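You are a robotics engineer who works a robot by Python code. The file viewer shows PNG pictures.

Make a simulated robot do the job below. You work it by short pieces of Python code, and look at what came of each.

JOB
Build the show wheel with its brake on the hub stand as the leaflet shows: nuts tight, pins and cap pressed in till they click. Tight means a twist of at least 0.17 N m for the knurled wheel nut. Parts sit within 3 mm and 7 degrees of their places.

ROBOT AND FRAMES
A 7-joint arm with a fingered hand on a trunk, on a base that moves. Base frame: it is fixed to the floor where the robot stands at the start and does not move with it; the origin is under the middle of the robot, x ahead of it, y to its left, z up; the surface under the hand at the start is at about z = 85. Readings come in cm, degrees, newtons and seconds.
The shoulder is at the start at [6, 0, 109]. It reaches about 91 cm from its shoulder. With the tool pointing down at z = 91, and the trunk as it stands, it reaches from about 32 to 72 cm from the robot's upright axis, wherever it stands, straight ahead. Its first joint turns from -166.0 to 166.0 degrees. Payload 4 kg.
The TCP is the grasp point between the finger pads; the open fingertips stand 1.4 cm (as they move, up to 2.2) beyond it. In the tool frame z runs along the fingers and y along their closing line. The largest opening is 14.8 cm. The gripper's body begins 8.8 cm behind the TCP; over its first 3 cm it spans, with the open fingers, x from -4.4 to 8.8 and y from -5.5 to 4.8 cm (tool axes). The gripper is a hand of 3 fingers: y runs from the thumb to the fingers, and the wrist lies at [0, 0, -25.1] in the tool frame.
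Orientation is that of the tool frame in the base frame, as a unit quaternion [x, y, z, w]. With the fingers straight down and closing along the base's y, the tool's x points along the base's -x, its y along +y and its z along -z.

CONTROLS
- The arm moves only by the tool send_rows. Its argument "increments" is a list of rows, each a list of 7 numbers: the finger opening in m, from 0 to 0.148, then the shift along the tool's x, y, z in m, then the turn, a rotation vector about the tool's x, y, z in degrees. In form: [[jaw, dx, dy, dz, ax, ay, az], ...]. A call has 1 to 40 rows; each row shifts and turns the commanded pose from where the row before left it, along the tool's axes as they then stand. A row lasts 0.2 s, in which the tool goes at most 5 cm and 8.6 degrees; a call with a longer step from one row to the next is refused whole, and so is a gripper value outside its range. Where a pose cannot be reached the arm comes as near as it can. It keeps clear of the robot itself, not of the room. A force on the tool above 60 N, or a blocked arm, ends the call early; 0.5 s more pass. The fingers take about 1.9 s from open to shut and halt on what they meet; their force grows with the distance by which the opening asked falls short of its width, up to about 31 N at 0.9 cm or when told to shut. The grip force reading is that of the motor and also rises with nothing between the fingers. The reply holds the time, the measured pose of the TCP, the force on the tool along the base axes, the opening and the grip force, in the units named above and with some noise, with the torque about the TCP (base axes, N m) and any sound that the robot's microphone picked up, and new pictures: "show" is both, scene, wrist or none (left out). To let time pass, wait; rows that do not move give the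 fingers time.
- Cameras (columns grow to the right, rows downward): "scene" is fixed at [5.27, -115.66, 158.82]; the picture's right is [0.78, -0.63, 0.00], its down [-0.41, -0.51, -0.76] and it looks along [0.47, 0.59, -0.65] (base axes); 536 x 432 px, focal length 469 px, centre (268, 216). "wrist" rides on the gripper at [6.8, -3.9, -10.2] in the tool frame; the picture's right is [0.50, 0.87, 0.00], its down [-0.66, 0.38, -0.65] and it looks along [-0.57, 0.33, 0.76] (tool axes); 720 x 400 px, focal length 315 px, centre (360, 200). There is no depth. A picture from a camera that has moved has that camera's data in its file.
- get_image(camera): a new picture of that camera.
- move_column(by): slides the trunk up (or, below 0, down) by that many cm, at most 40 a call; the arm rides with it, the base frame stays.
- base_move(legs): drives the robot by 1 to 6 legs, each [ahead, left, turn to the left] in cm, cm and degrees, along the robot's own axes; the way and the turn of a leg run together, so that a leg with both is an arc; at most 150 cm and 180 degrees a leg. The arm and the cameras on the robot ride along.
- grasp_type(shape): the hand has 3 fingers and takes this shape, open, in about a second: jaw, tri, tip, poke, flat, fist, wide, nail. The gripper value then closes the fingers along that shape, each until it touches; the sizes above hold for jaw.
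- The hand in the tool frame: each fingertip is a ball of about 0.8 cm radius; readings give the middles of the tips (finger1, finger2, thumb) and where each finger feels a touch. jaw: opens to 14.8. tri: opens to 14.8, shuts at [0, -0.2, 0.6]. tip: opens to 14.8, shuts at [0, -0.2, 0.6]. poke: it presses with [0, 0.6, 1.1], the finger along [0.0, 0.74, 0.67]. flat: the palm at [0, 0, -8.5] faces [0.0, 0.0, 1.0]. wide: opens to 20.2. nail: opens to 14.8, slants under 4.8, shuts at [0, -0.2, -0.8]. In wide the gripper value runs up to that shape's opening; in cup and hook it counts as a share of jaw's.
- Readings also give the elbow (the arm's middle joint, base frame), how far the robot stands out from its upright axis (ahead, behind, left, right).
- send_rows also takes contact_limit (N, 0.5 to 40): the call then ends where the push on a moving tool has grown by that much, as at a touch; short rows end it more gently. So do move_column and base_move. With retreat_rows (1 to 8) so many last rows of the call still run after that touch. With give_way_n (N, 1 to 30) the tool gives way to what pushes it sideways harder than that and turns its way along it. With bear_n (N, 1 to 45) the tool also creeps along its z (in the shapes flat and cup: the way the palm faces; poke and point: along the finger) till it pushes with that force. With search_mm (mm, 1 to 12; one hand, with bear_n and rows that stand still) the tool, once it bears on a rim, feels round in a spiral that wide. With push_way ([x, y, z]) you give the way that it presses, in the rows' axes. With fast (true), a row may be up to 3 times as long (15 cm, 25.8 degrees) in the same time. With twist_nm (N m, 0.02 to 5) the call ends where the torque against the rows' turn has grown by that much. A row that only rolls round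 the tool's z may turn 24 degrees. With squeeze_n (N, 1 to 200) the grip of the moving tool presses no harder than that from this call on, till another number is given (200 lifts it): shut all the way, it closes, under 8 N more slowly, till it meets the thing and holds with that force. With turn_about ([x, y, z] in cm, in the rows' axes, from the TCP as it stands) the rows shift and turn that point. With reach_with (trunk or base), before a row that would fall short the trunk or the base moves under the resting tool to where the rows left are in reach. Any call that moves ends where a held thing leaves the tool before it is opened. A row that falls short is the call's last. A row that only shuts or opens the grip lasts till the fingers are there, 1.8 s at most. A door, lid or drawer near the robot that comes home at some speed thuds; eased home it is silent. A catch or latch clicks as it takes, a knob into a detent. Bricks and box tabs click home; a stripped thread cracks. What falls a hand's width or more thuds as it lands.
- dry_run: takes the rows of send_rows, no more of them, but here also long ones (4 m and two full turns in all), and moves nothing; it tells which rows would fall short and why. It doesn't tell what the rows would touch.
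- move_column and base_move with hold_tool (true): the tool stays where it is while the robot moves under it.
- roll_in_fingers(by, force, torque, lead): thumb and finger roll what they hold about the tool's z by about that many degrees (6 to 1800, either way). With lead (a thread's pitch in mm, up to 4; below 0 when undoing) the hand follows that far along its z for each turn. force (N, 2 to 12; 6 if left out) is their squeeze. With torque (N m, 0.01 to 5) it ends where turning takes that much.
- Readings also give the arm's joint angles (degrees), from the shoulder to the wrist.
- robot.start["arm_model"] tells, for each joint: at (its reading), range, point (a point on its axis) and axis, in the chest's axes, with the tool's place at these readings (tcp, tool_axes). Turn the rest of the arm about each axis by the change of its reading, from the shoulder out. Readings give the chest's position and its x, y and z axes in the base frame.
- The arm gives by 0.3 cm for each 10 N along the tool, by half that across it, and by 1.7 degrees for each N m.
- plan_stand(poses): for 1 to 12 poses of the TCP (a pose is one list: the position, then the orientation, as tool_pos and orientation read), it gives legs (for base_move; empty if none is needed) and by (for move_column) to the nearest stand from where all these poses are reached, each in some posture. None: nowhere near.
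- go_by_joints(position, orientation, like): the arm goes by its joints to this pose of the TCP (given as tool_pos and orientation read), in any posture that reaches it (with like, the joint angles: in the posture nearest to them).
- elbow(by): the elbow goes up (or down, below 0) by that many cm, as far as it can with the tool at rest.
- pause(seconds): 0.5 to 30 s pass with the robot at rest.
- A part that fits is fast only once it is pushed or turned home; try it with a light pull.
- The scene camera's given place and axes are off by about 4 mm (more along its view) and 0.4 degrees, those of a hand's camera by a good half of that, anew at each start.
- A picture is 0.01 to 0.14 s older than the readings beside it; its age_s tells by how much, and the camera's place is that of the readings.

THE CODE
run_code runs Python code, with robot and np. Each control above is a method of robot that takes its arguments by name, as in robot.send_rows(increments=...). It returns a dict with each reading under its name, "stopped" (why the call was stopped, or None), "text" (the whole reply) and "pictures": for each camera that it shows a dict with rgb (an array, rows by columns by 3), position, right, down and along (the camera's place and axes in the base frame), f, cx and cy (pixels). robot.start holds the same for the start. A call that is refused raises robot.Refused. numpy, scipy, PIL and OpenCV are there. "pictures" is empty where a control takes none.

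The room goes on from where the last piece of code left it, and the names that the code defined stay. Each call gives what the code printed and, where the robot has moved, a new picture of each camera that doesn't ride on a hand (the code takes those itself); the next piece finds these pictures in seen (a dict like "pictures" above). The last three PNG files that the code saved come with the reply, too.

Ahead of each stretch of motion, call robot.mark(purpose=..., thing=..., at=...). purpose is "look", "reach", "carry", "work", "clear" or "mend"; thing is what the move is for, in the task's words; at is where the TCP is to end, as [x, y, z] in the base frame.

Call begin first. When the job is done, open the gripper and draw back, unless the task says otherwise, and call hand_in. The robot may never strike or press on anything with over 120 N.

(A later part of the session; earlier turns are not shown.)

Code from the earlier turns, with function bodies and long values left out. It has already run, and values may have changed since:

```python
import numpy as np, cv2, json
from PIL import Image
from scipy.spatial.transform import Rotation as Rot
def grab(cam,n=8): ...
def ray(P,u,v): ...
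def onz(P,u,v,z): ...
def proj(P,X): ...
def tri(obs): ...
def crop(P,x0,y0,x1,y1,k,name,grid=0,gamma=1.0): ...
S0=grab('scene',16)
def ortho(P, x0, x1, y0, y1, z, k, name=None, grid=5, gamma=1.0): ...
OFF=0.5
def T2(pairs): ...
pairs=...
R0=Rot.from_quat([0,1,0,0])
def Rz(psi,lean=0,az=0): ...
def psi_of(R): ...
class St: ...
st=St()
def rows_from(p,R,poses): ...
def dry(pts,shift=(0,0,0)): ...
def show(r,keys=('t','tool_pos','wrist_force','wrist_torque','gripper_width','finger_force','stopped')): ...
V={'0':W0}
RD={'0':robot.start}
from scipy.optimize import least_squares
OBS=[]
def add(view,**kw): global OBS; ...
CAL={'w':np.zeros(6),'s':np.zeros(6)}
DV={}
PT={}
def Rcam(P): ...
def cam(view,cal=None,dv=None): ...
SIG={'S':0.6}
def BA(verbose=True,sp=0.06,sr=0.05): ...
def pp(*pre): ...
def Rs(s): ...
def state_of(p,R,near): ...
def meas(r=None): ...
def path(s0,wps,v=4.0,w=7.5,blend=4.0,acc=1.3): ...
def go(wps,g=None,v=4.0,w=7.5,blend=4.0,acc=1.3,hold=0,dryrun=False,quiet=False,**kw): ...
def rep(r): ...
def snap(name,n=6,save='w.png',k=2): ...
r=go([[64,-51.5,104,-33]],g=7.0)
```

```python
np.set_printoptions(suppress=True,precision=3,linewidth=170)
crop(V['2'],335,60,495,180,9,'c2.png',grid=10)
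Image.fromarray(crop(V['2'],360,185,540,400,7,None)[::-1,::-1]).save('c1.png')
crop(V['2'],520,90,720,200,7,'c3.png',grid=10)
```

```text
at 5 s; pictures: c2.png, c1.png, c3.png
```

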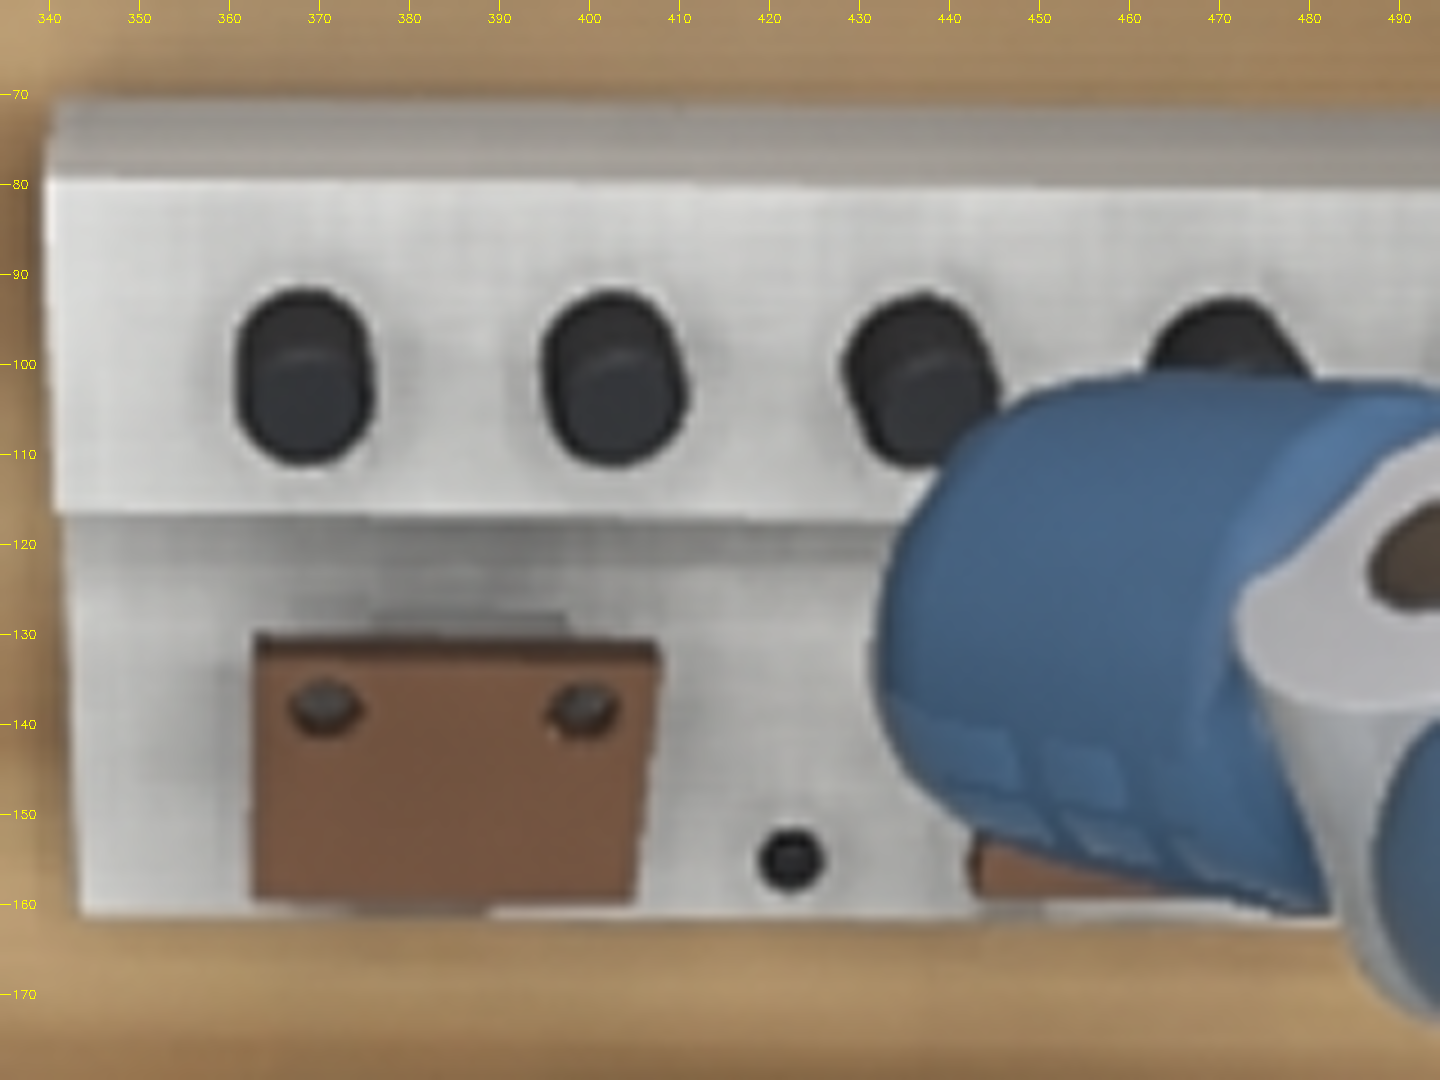

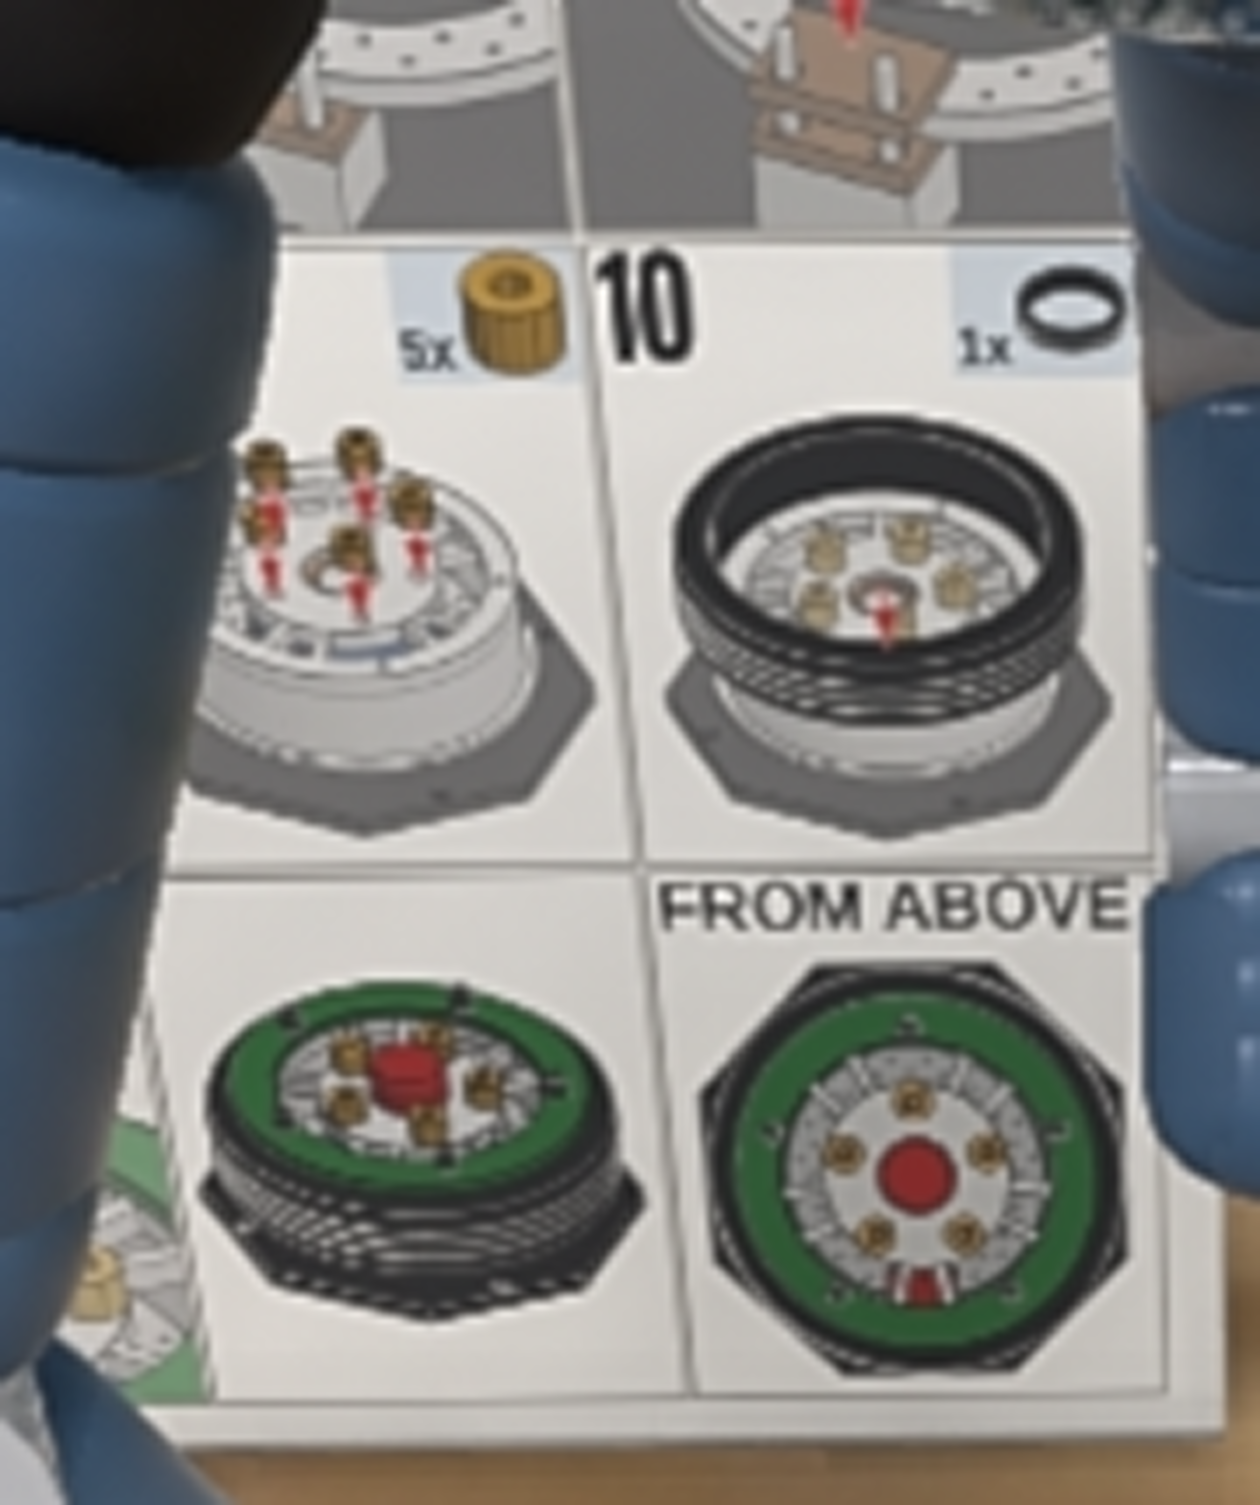

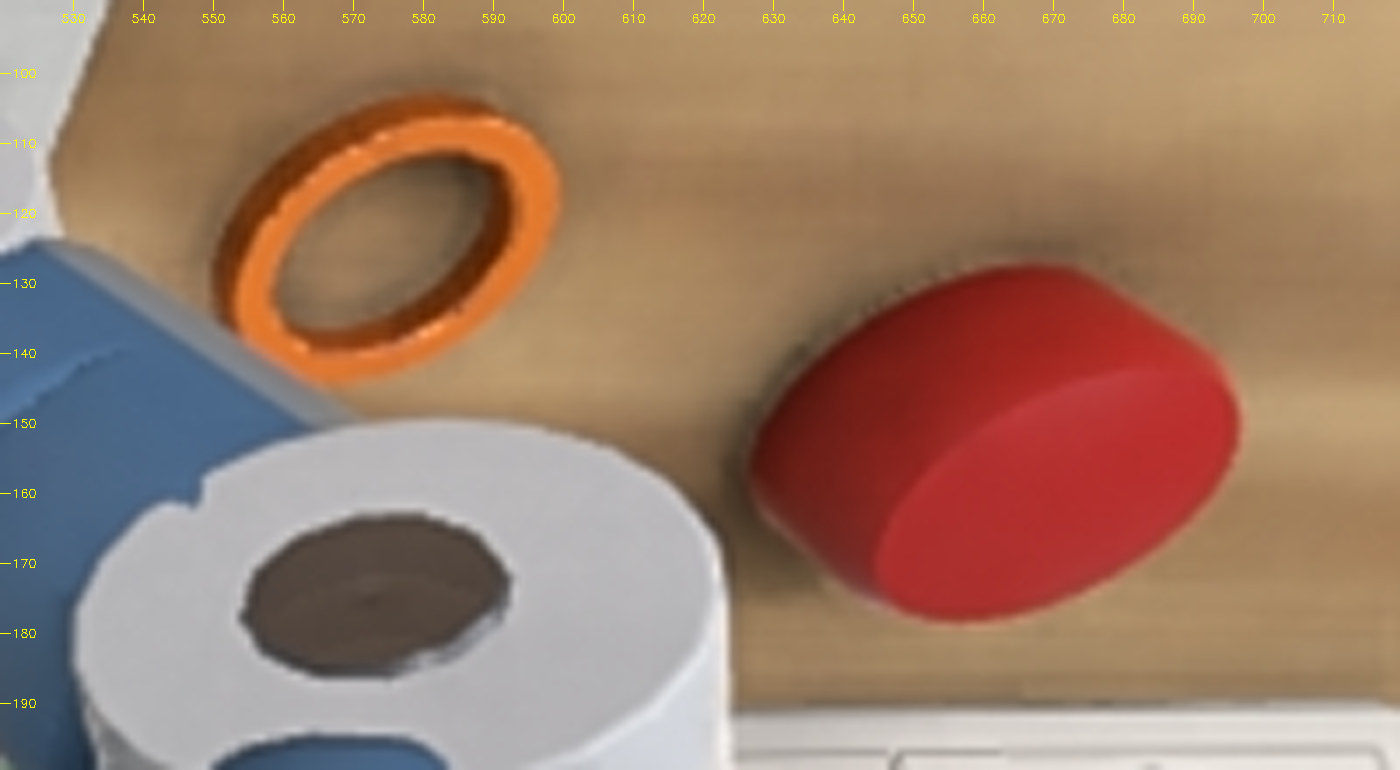

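```python
add('2',p1a=(362.7,132.6),p1b=(408.0,133.4),p1c=(405,159.7),p1d=(362.4,159.4),p1h1=(370.7,138.3),p1h2=(399.2,138.6),tdot=(422.4,155.2),tr1=(339.6,79.4),tr3=(343.5,161),
    pin1=(368.4,104.5),pin2=(403.3,104.7),ring=(576,125),oct5=(508,9.5),oct4=(646,10.3))
add('S',gr1=(361,215),gr2=(390.5,201.2),gr3=(429.8,221.7),gr4=(418.5,251.4),gr5=(368.3,245.8))
add('1',gr1=(242.3,193.7),gr2=(216.3,224.7),gr3=(158,208.6),gr5=(195.3,150.2))
add('2',gr1=(262.3,226.5),gr2=(184.6,235.6),gr5=(145.8,114))
BA(); pp('p1','p2','pin','gr','t','ring','oct')
c=cam('2')
for z in (86.8,87.0):
    q={o[1]:onz(c,o[2]+OFF,o[3]+OFF,z) for o in OBS if o[0]=='2' and o[1].startswith('p1')}
    print(z,{k:np.round(v[:2],2) for k,v in q.items()})
ortho(c,64,80,-56,-34,86.9,60,'o.png',grid=1)
```

```text
w [ 0.084 -0.069 -0.107 -0.154 -0.066 -0.137] sd [0.17  0.174 0.186 0.146 0.145 0.129]
s [-0.103  0.124  0.181 -0.229  0.072 -0.164]
0 29 rms 0.18 [ 0.02 -0.04 -0.01 -0.02 -0.02 -0.02] []
1 44 rms 3.17 [-0.04  0.01  0.08  0.01 -0.01  0.02] [('gr1', [-3.1, 3.7]), ('gr2', [-29.2, -1.4])]
2 17 rms 9.76 [ 0.01  0.02 -0.07  0.02  0.02 -0.  ] [('gr1', [0.4, -56.9])]
S 50 rms 0.56 0 [('gr2', [-0.5, -5.1])]
gr1 [ 76.44 -63.05  84.88] | gr2 [ 77.7  -68.87  93.59] | gr3 [ 85.58 -75.68  86.3 ] | gr5 [ 68.61 -72.1   86.1 ] | oct4 [ 62.19 -29.06  86.09] | oct5 [ 61.59 -39.68  86.05] | octL1 [ 36.56 -27.45  86.  ] | octL2 [ 44.49 -20.5   86.05] | octL3 [ 55.09 -21.1   86.06] | p1a [ 70.93 -51.4   87.39] | p1b [ 71.34 -47.06  87.16] | p1c [ 74.04 -47.29  87.64] | p1d [ 73.94 -51.59  87.45] | p1h1 [ 71.51 -50.68  87.52] | p1h2 [ 71.66 -47.94  87.54] | p2a [ 71.49 -43.11  87.03] | p2b [ 71.78 -38.79  87.  ] | p2c [ 75.12 -38.7   86.86] | p2d [ 74.65 -43.25  86.98] | p2h1 [ 72.   -42.48  87.36] | p2h2 [ 72.02 -39.77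  87.44] | pin1 [ 67.64 -50.76  88.5 ] | pin2 [ 67.82 -47.79  88.48] | pin3 [ 67.83 -44.95  88.66] | pin4 [ 68.08 -41.92  88.62] | pin5 [ 68.07 -39.08  88.78] | ring [ 72.1  -30.31  85.73] | tdot [ 74.6  -45.3   86.14] | tr1 [ 65.76 -53.11  87.49] | tr2 [ 66.92 -36.18  87.39] | tr3 [ 75.11 -53.67  85.85] | tr4 [ 75.86 -37.15  86.18] | 
86.8 {'p1a': array([ 71.25, -51.41]), 'p1b': array([ 71.56, -47.02]), 'p1c': array([ 74.61, -47.18]), 'p1d': array([ 74.35, -51.59]), 'p1h1': array([ 71.92, -50.65]), 'p1h2': array([ 72.09, -47.85])}
87.0 {'p1a': array([ 71.14, -51.41]), 'p1b': array([ 71.45, -47.04]), 'p1c': array([ 74.47, -47.21]), 'p1d': array([ 74.22, -51.58]), 'p1h1': array([ 71.8 , -50.66]), 'p1h2': array([ 71.98, -47.87])}
at 5 s; pictures: o.png
```

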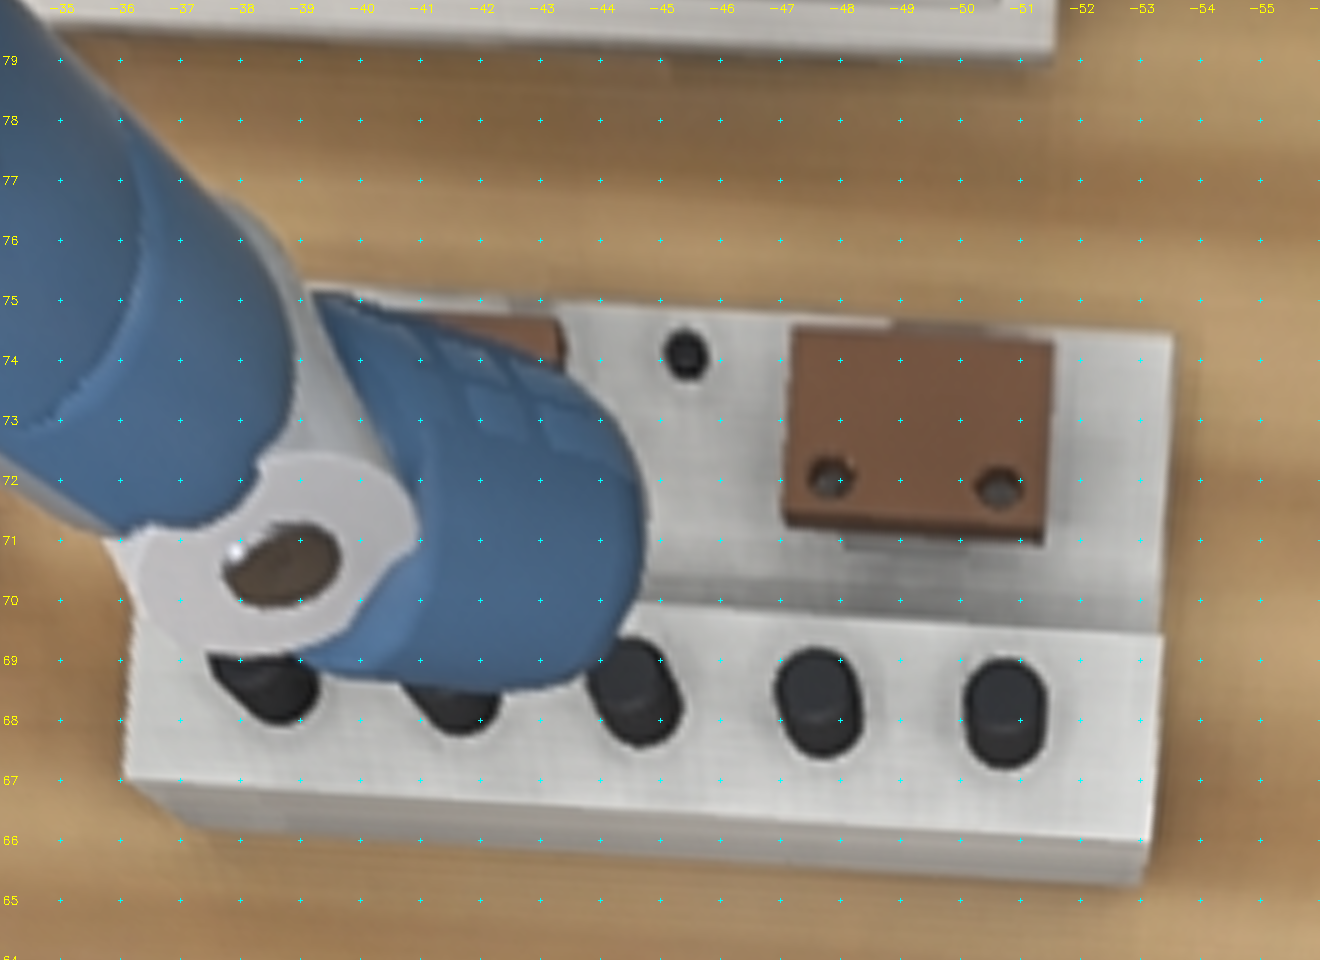

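```python
OBS=[o for o in OBS if not o[1].startswith('gr')]
add('S',gr1=(354.2,214.4),gr2=(390.4,201.2),gr3=(429.6,221.7),gr4=(418.5,251.4),gr5=(368.3,245.6))
add('1',gr1=(242.3,193.7),gr2=(216.3,224.7),gr3=(158,208.6),gr5=(195.3,150.2))
add('2',gr2=(262.3,226.5),gr3=(184.6,235.6),gr5=(145.8,114))
BA(); pp('p1','p2','pin','gr','t','ring','oct')
ph=(PT['p1h1']+PT['p1h2'])/2; print(ph)
r=go([[72.3,-49.55,97,-33.3],[72.3,-49.55,92.3]],g=5.9,blend=4); print(r['fingertips']); snap('3')
print(V['3']['position'],V['3']['along'],V['3']['right'])
```

```text
w [ 0.072 -0.078 -0.102 -0.238 -0.031 -0.058] sd [0.168 0.175 0.184 0.141 0.144 0.125]
s [ 0.057  0.306 -0.108 -0.172  0.014  0.005]
0 29 rms 0.17 [ 0.03 -0.02 -0.   -0.   -0.03 -0.01] []
1 44 rms 0.19 [-0.02 -0.    0.03  0.01  0.03  0.01] []
2 17 rms 0.10 [ 0.    0.03 -0.02 -0.01 -0.01  0.  ] []
S 50 rms 0.23 0 []
gr1 [ 74.22 -62.77  85.82] | gr2 [ 84.67 -64.98  85.95] | gr3 [ 85.85 -75.72  85.95] | gr5 [ 68.67 -72.15  86.02] | oct4 [ 62.26 -28.98  86.06] | oct5 [ 61.66 -39.62  85.97] | octL1 [ 36.6  -27.36  85.95] | octL2 [ 44.55 -20.41  86.02] | octL3 [ 55.17 -21.01  86.02] | p1a [ 71.08 -51.39  87.22] | p1b [ 71.52 -47.01  86.97] | p1c [ 74.25 -47.24  87.45] | p1d [ 74.12 -51.58  87.28] | p1h1 [ 71.68 -50.66  87.35] | p1h2 [ 71.84 -47.89  87.35] | p2a [ 71.72 -42.99  86.79] | p2b [ 72.01 -38.65  86.77] | p2c [ 75.37 -38.56  86.63] | p2d [ 74.9  -43.13  86.74] | p2h1 [ 72.22 -42.36  87.12] | p2h2 [ 72.25 -39.63  87.21] | pin1 [ 67.76 -50.74  88.35] | pin2 [ 67.96 -47.74  88.32] | pin3 [ 68.04 -44.84  88.43] | pin4 [ 68.29 -41.8   88.4 ] | pin5 [ 68.28 -38.95  88.57] | ring [ 72.21 -30.23  85.69] | tdot [ 74.82 -45.23  85.93] | tr1 [ 65.87 -53.1   87.35] | tr2 [ 67.11 -36.04  87.2 ] | tr3 [ 75.29 -53.67  85.68] | tr4 [ 76.12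 -37.    85.94] | 
[ 71.758 -49.275  87.352]
t 6.8 pose [ 72.48 -49.33  92.35 -33.13   0.11  -0.03] err [ 0.18  0.22  0.05  0.17  0.11 -0.03] F [-0.3, 0.2, -0.8] T [0.01, 0.05, 0.0] w 5.84 gf 0.1 stop: None q [-7.1, 64.1, -52.5, 55.7, 46.8, 77.9, -92.2] chest [7.18, -33.7, 109.01]
    {"joints allow a turn about the tool's z of": [270.0, -90.0]}
[[3.31, 1.93, 0.59], [-3.2, 1.91, 0.68], [0.04, -3.81, 0.61]]
[ 64.31 -49.04 102.59] [ 0.654 -0.034 -0.755] [0.052 0.999 0.001]
at 7 s; pictures: scene, w.png
```

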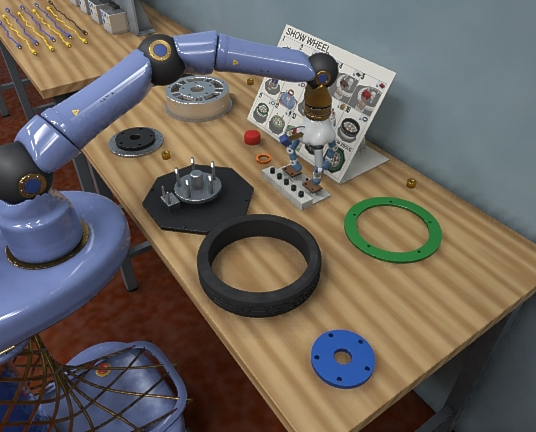

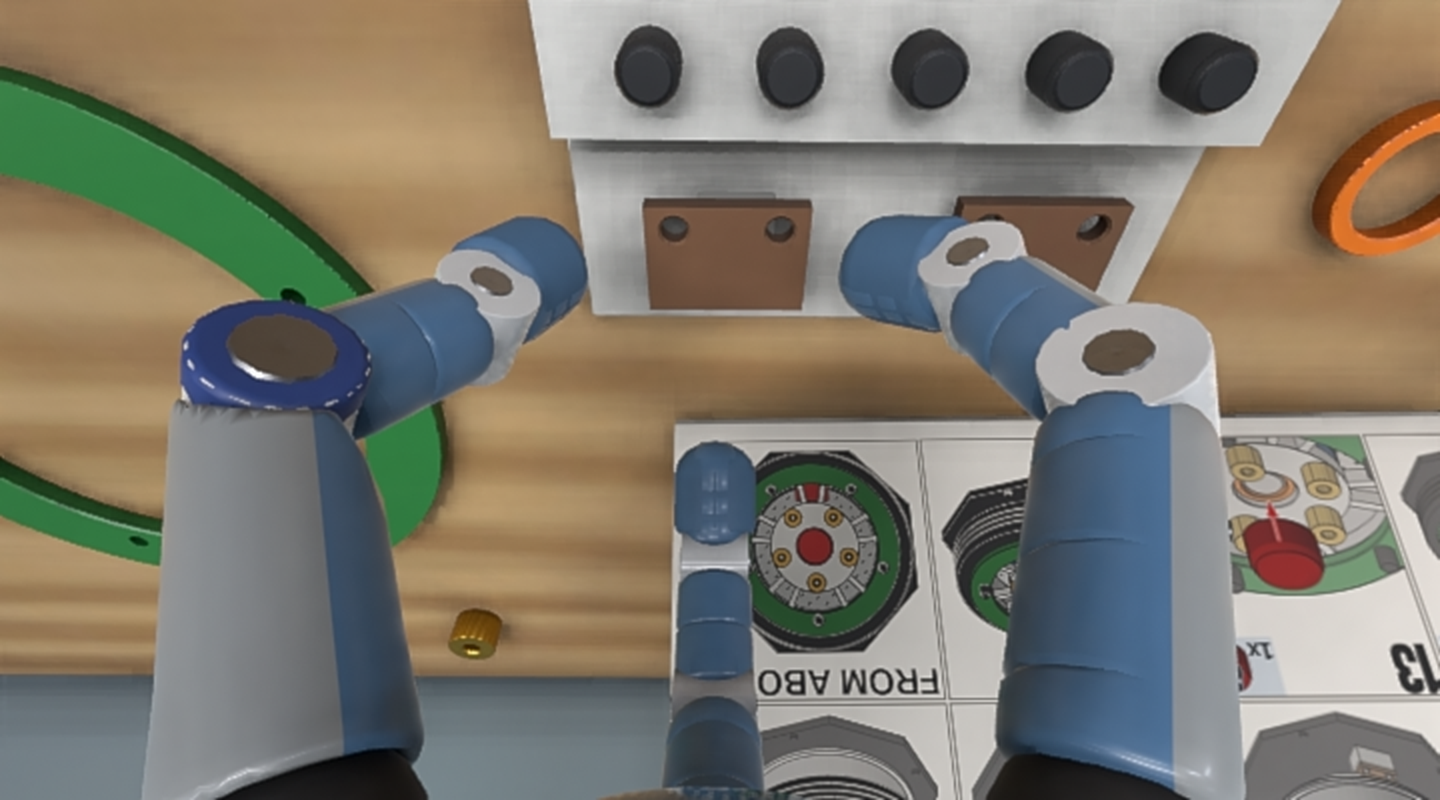

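```python
crop(V['3'],260,0,430,170,8,'c1.png',grid=10)
crop(V['3'],430,0,660,130,6,'c2.png',grid=10)
Image.fromarray(crop(V['3'],360,205,720,400,4,None)[::-1,::-1]).save('c3.png')
```

```text
at 7 s; pictures: c1.png, c2.png, c3.png
```

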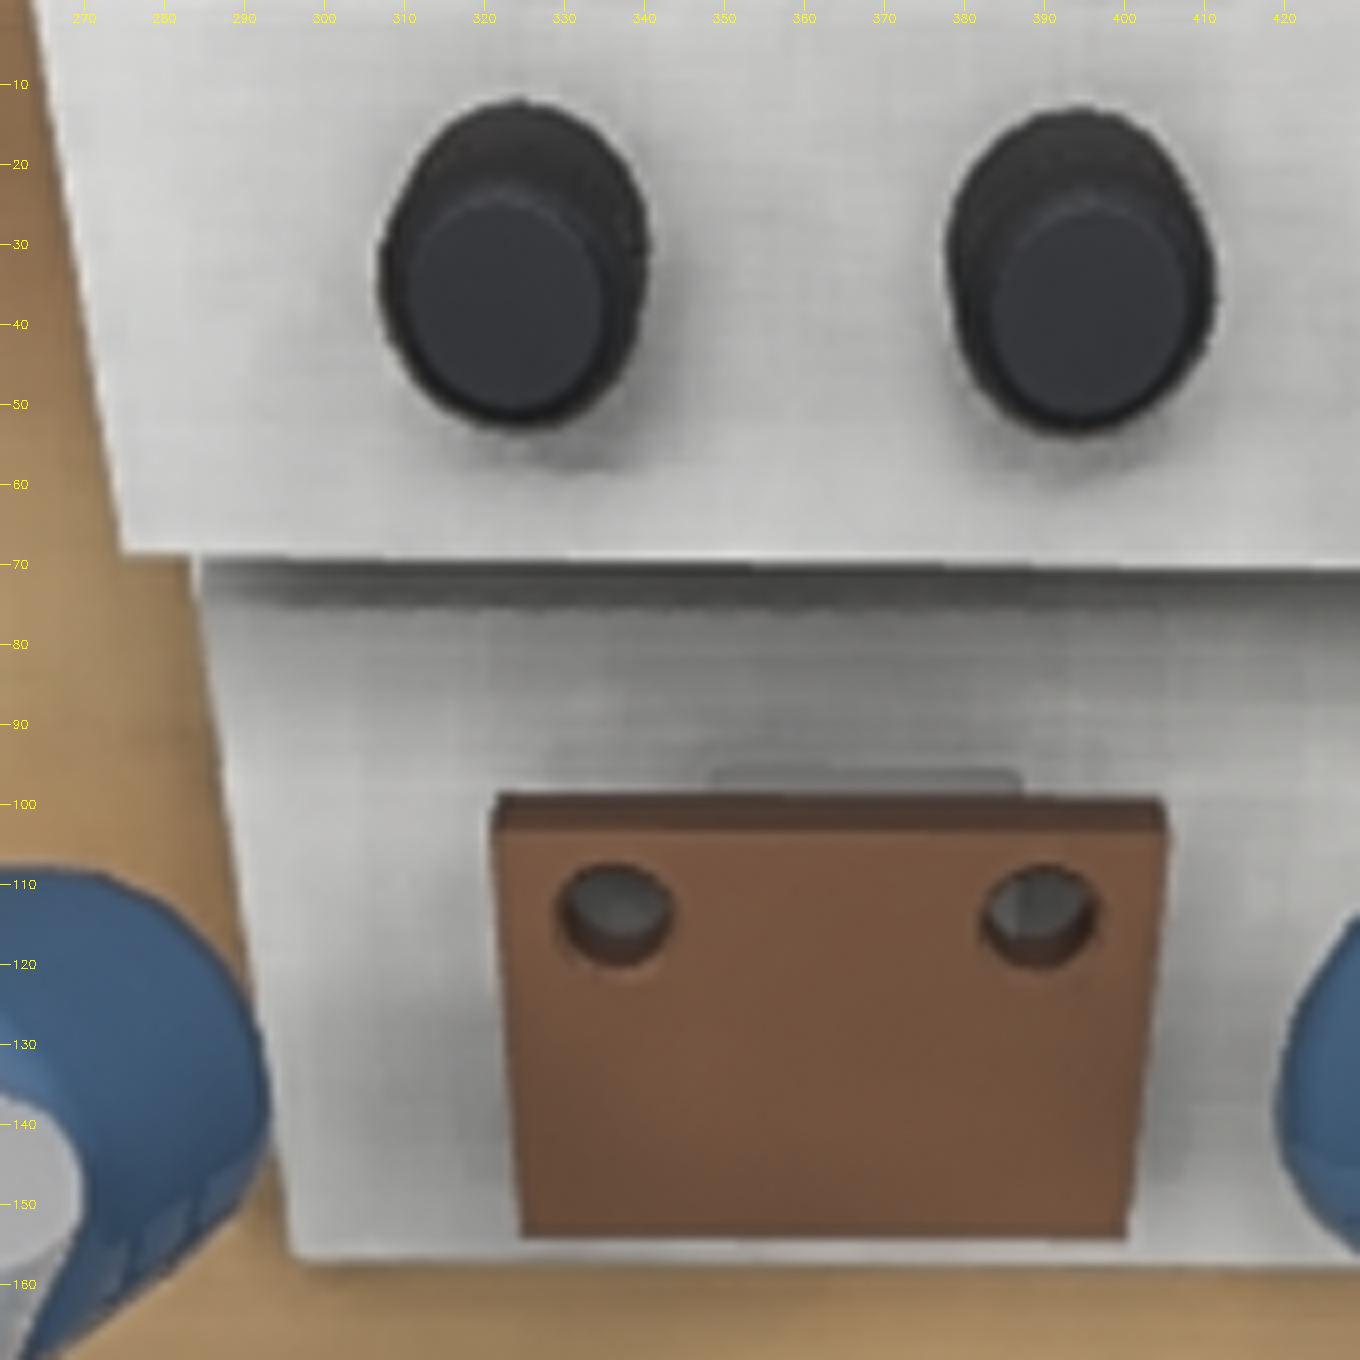

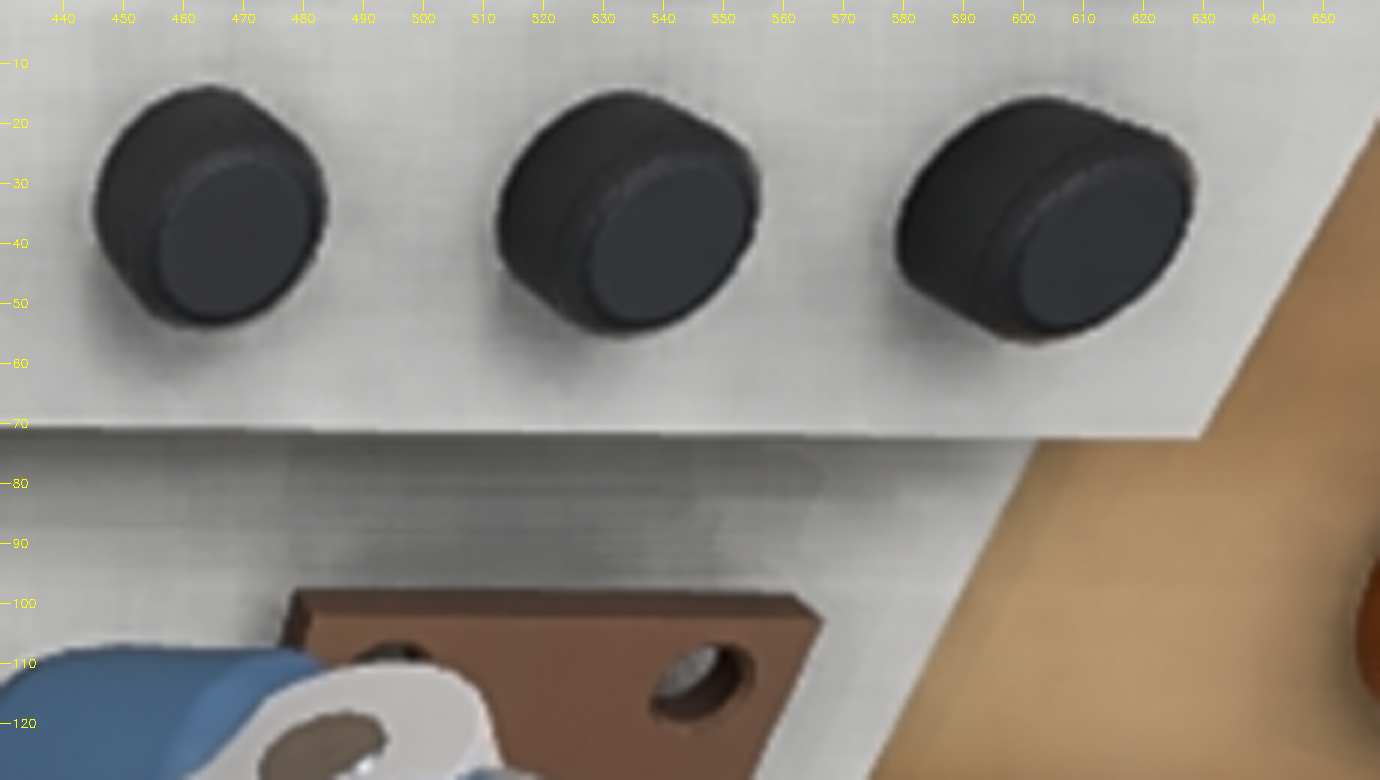

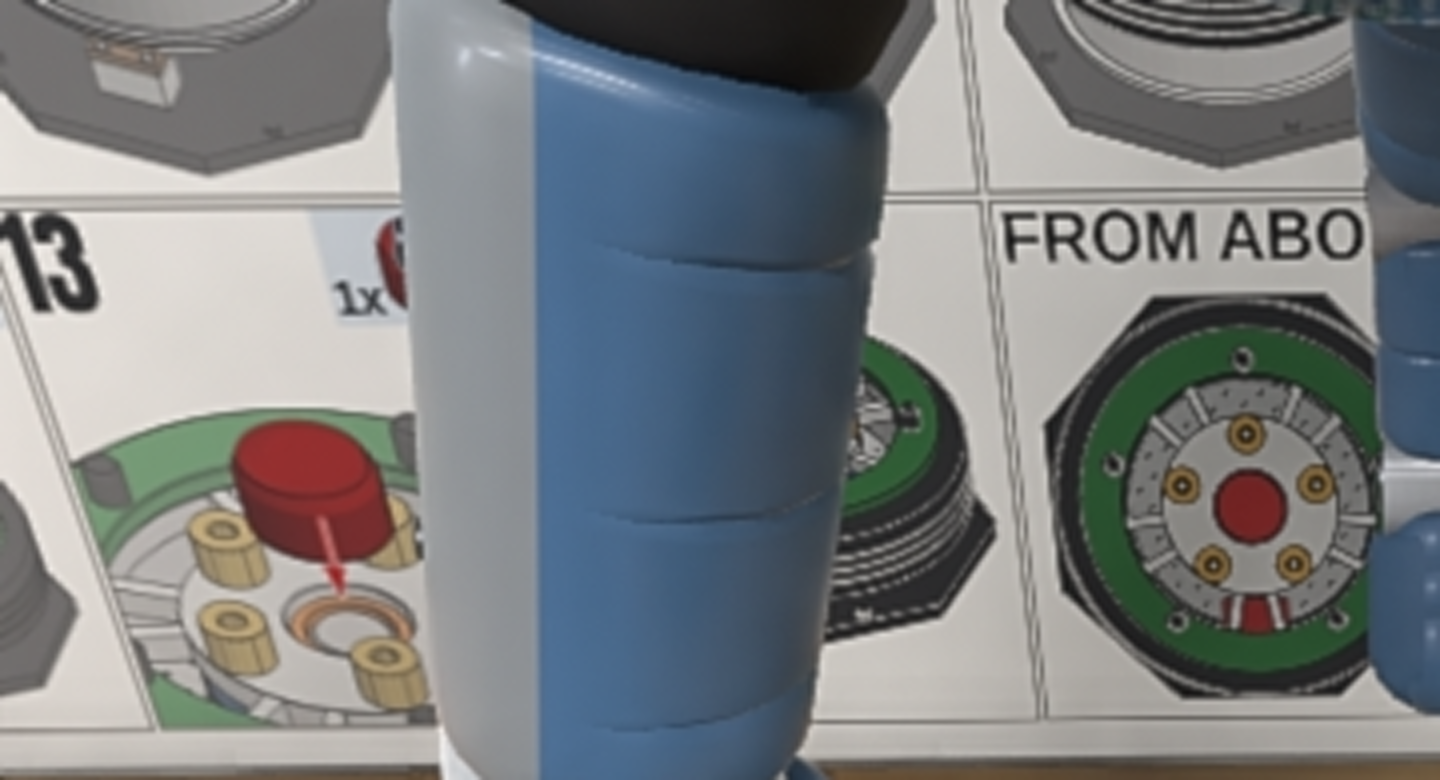

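```python
add('3',p1a=(320.7,103),p1b=(405.7,103.7),p1c=(400.3,154.3),p1d=(324.7,154),p1h1=(336.3,113.8),p1h2=(389.4,114.1),tr3=(295.8,156.7),tr5=(274.7,68.5),tr6=(629.6,72.4),p2b=(566.8,103.2),p2h2=(546.4,113),
    pin1=(322.3,37.3),pin2=(395.4,38),pin3=(468.3,38.6),pin4=(541.3,39.5),pin5=(613,40.2),gr2=(69,270.2),gr1=(146,148.3))
add('2',tr5=(340.7,116.3)); add('1',tr6=(375.2,235.6))
OBS=[o for o in OBS if not(o[0] in('1','S') and o[1] in('p1a','p1b','p2a','p2b','p1c','p1d'))]
OBS=[o for o in OBS if not(o[0]=='3' and o[1]=='gr2')]
add('S',p2b=(282,168.5)); add('3',gr2=(69,270.2))
BA(); pp('p1','p2','pin','gr','t','ring','oct')
# nominal mount from readings
for k in V:
    if k=='S': continue
    r=RD[k]; R=Rot.from_quat(r['orientation']); print(k,R.inv().apply(V[k]['position']-r['tool_pos']),(R.inv()*Rot.from_matrix(Rcam(V[k]))).as_rotvec(degrees=True))
```

```text
w [-0.001 -0.053 -0.11  -0.161  0.069 -0.08 ] sd [0.166 0.172 0.185 0.12  0.127 0.125]
s [-0.036  0.176  0.25  -0.202  0.01  -0.063]
0 29 rms 0.18 [ 0.02 -0.04  0.   -0.01 -0.03 -0.02] []
1 39 rms 0.43 [-0.02  0.02  0.04  0.01  0.01  0.02] [('gr2', [-3.3, 0.7])]
2 18 rms 5.98 [-0.06  0.05 -0.01  0.02  0.01 -0.04] [('gr2', [-35.7, -3.6])]
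3 18 rms 0.13 [ 0.06 -0.03 -0.03 -0.01 -0.    0.04] []
S 46 rms 1.89 0 [('gr2', [-15.5, -9.1])]
gr1 [ 73.96 -62.69  85.95] | gr2 [ 77.21 -65.02  92.54] | gr3 [ 85.62 -75.57  86.08] | gr5 [ 68.52 -72.04  86.16] | oct4 [ 62.14 -29.    86.13] | oct5 [ 61.56 -39.63  86.04] | octL1 [ 36.54 -27.41  86.06] | octL2 [ 44.46 -20.47  86.12] | octL3 [ 55.05 -21.06  86.1 ] | p1a [ 71.09 -51.4   87.06] | p1b [ 71.13 -47.08  87.55] | p1c [ 74.72 -47.13  86.63] | p1d [ 74.2  -51.58  87.04] | p1h1 [ 71.55 -50.63  87.44] | p1h2 [ 71.68 -47.89  87.48] | p2a [ 71.72 -42.99  86.79] | p2b [ 71.8  -38.61  86.95] | p2c [ 75.15 -38.61  86.79] | p2d [ 74.67 -43.17  86.91] | p2h1 [ 72.01 -42.4   87.3 ] | p2h2 [ 72.13 -39.68  87.28] | pin1 [ 67.66 -50.75  88.44] | pin2 [ 67.85 -47.75  88.4 ] | pin3 [ 68.03 -44.74  88.42] | pin4 [ 68.2  -41.73  88.46] | pin5 [ 68.38 -38.75  88.45] | ring [ 72.09 -30.23  85.73] | tdot [ 74.61 -45.26  86.11] | tr1 [ 65.72 -53.1   87.51] | tr2 [ 66.93 -36.1   87.34] | tr3 [ 75.11 -53.64  85.81] | tr4 [ 75.89 -37.05  86.1 ] | tr5 [ 69.21 -53.34  87.21] | tr6 [ 70.17 -36.52  87.4 ] | 
0 [ 6.83  -3.9   -9.994] [-36.932 -21.261  57.381]
1 [  6.816  -4.071 -10.26 ] [-37.014 -21.334  57.264]
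2 [  6.747  -4.172 -10.305] [-36.856 -21.311  57.299]
3 [  6.98   -4.217 -10.256] [-37.031 -21.234  57.254]
at 7 s; pictures: none, as the robot has not moved
```

```python
OBS=[o for o in OBS if not(o[0]=='3' and o[1]=='gr2')]
add('1',p1a=(305.3,210.4),p1b=(325.6,218.8)); 
BA(); pp('p1','p2h','tr')
MP=np.array([6.8,-3.92,-10.2]); MR=Rot.from_rotvec([-36.96,-21.29,57.30],degrees=True)
def toolpose(view,raw=False):
    P=V[view] if isinstance(view,str) else view
    M=Rot.from_matrix(Rcam(P)); R=M*MR.inv(); p=P['position']-R.apply(MP)
    if isinstance(view,str) and view in DV and not raw:
        d=DV[view]; Rd=Rot.from_rotvec(d[3:],degrees=True); R=Rd*R; p=P['position']+d[:3]-R.apply(MP)
    return p,R
def circle3(C,r,n=90,ax=None):
    t=np.linspace(0,2*np.pi,n); ax=np.array([0,0,1.]) if ax is None else np.array(ax)/np.linalg.norm(ax)
    a=np.cross(ax,[0.3,1,0.1]); a/=np.linalg.norm(a); b=np.cross(ax,a)
    return np.array(C)+r*(np.outer(np.cos(t),a)+np.outer(np.sin(t),b))
def overlay(view,curves,box,k,name,gamma=1.0,grid=10,pts=()):
    P=cam(view); x0,y0,x1,y1=box; im=np.ascontiguousarray(crop(P,x0,y0,x1,y1,k,None,grid,gamma))
    cols=[(0,255,0),(255,0,255),(0,255,255),(255,255,0)]
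    for i,c in enumerate(curves):
        uv=(proj(P,c)-[x0,y0])*k-0.5
        cv2.polylines(im,[np.round(uv*16).astype(np.int32)],False,cols[i%4],1,cv2.LINE_AA,4)
    for X in pts:
        uv=(proj(P,X)-[x0,y0])*k-0.5; cv2.drawMarker(im,tuple(int(round(a)) for a in uv),(255,0,0),cv2.MARKER_CROSS,11,1)
    Image.fromarray(im).save(name)
def tipcurves(view,rad=0.8):
    p,R=toolpose(view); P=cam(view); out=[]
    for t in RD[view]['fingertips']:
        C=p+R.apply(t); out.append(circle3(C,rad,ax=C-P['position']))
    return out
overlay('3',tipcurves('3'),(215,90,505,290),5,'c1.png')
overlay('2',tipcurves('2'),(215,90,505,290),5,'c2.png')
print(toolpose('3')[0])
```

```text
w [ 0.062 -0.054 -0.094 -0.21   0.056 -0.057] sd [0.167 0.173 0.182 0.119 0.126 0.124]
s [ 0.072  0.254  0.041 -0.17  -0.043  0.004]
0 29 rms 0.18 [ 0.02 -0.03  0.   -0.01 -0.03 -0.02] []
1 41 rms 0.22 [-0.02  0.01  0.03  0.02  0.03  0.02] []
2 18 rms 0.13 [-0.05  0.05 -0.03  0.    0.01  0.  ] []
3 17 rms 0.07 [ 0.05 -0.03 -0.   -0.01 -0.01  0.  ] []
S 46 rms 0.24 0 []
p1a [ 71.02 -51.32  87.26] | p1b [ 71.42 -46.95  86.99] | p1c [ 74.53 -47.12  86.97] | p1d [ 74.1  -51.5   87.25] | p1h1 [ 71.6  -50.58  87.39] | p1h2 [ 71.75 -47.82  87.41] | p2h1 [ 72.12 -42.29  87.18] | p2h2 [ 72.21 -39.57  87.21] | tr1 [ 65.8  -53.03  87.41] | tr2 [ 67.02 -35.99  87.26] | tr3 [ 75.16 -53.6   85.77] | tr4 [ 76.01 -36.94  86.  ] | tr5 [ 69.19 -53.26  87.33] | tr6 [ 70.22 -36.43  87.39] | 
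[ 72.225 -49.494  92.411]
at 7 s; pictures: c1.png, c2.png
```

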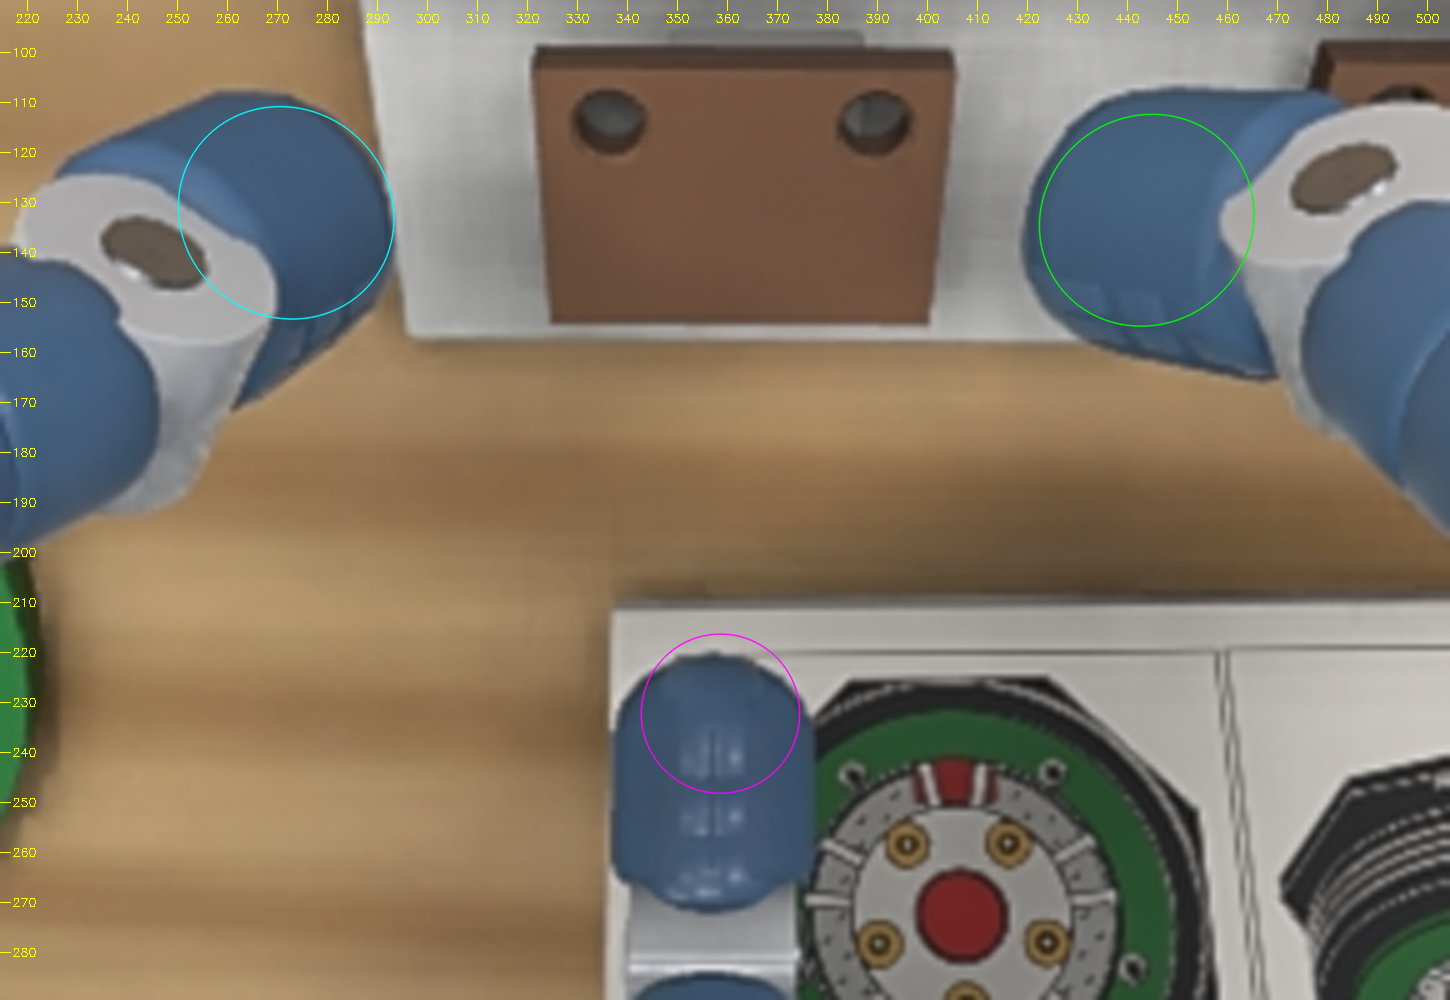

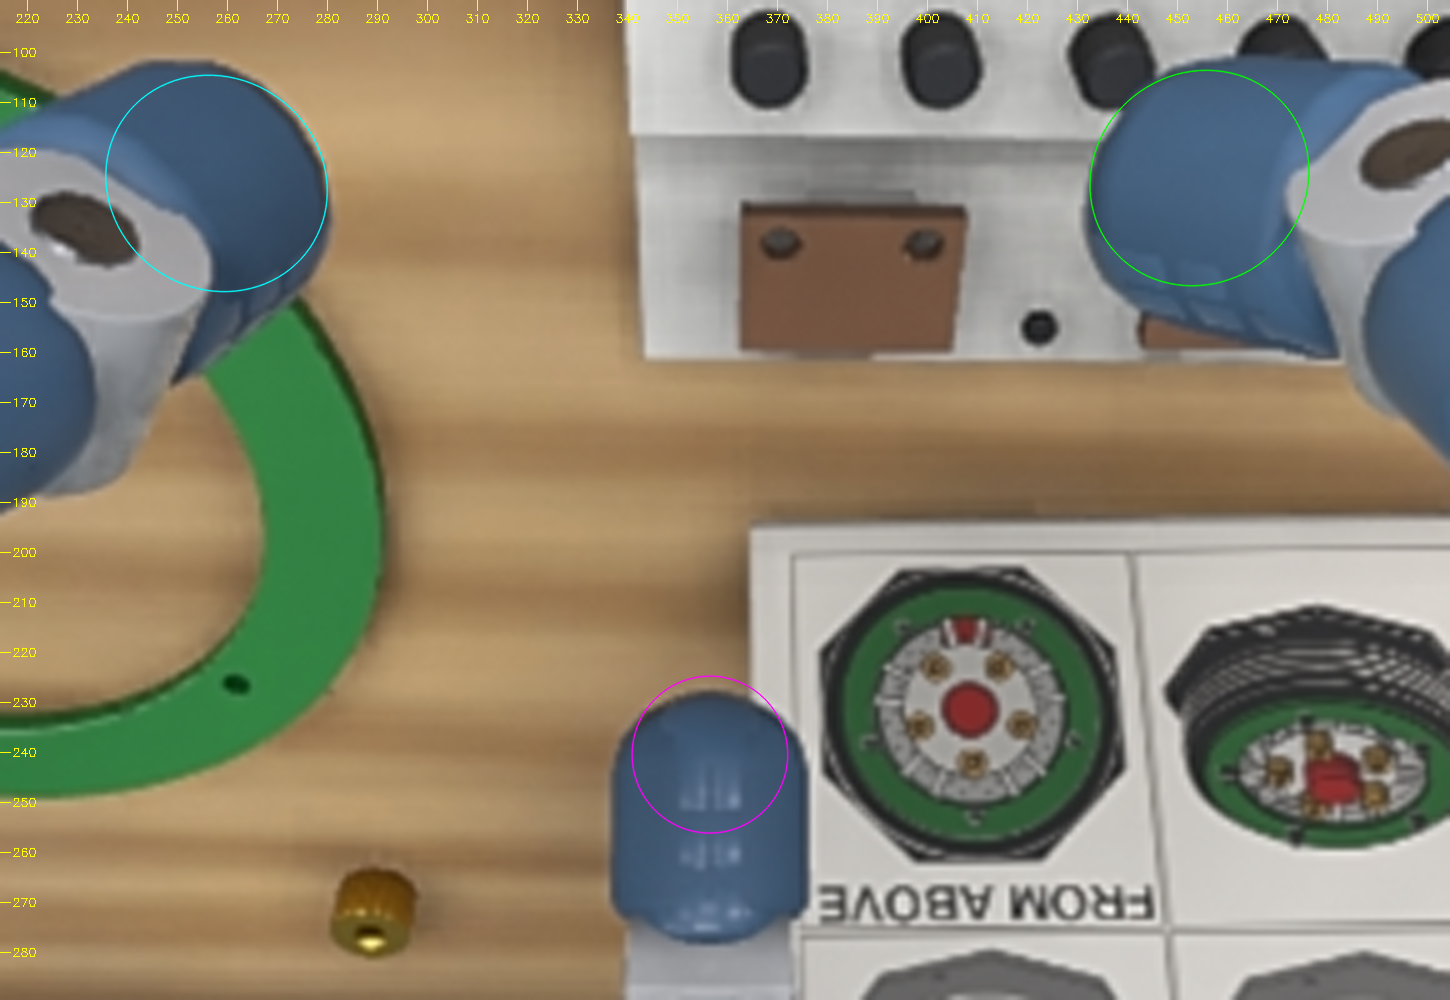

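```python
def grip(g,n=1,**kw):
    r=robot.send_rows(increments=[[g/100,0,0,0,0,0,0]]*n,**kw); st.last=r; st.g=g
    if r['stopped'] or 'bear_n' in kw: st.s=meas(r)
    rep(r); print('   tips',r['fingertips'],'r',np.round([np.hypot(t[0],t[1]) for t in r['fingertips']],2)); return r
r=go([[72.58,-49.27,90.5,-33.4],[72.58,-49.27,87.45]],blend=1,v=2,contact_limit=4)
if not r['stopped']:
    snap('4',save=None)
    grip(0,squeeze_n=8); snap('5')
```

```text
t 9.2 pose [ 72.67 -49.23  87.38 -33.72   0.     0.  ] err [ 0.09  0.04 -0.07 -0.32  0.    0.  ] F [0.0, -0.1, 0.3] T [0.0, -0.01, 0.01] w 5.84 gf 0.0 stop: None q [-6.7, 67.7, -50.0, 56.7, 47.8, 73.1, -92.0] chest [7.18, -33.69, 109.01]
    {"joints allow a turn about the tool's z of": [270.0, -110.0]}
t 10.3 pose [ 72.69 -49.22  87.4  -33.72   0.     0.  ] err [ 0.11  0.05 -0.05 -0.32  0.    0.  ] F [-0.2, 0.4, 0.3] T [0.01, -0.01, -0.01] w 4.12 gf 0.1 stop: None q [-6.7, 67.7, -50.0, 56.7, 47.7, 73.1, -92.0] chest [7.18, -33.69, 109.01]
    {'mean force': [0.0, 0.09, -0.24], 'touch': [None, [-1.17, 0.85, 0.63], None], "joints allow a turn about the tool's z of": [270.0, -110.0]}
   tips [[2.93, 1.73, 0.61], [-1.94, 1.08, 0.64], [0.04, -3.09, 0.59]] r [3.4  2.22 3.09]
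at 10 s; pictures: scene, w.png
```

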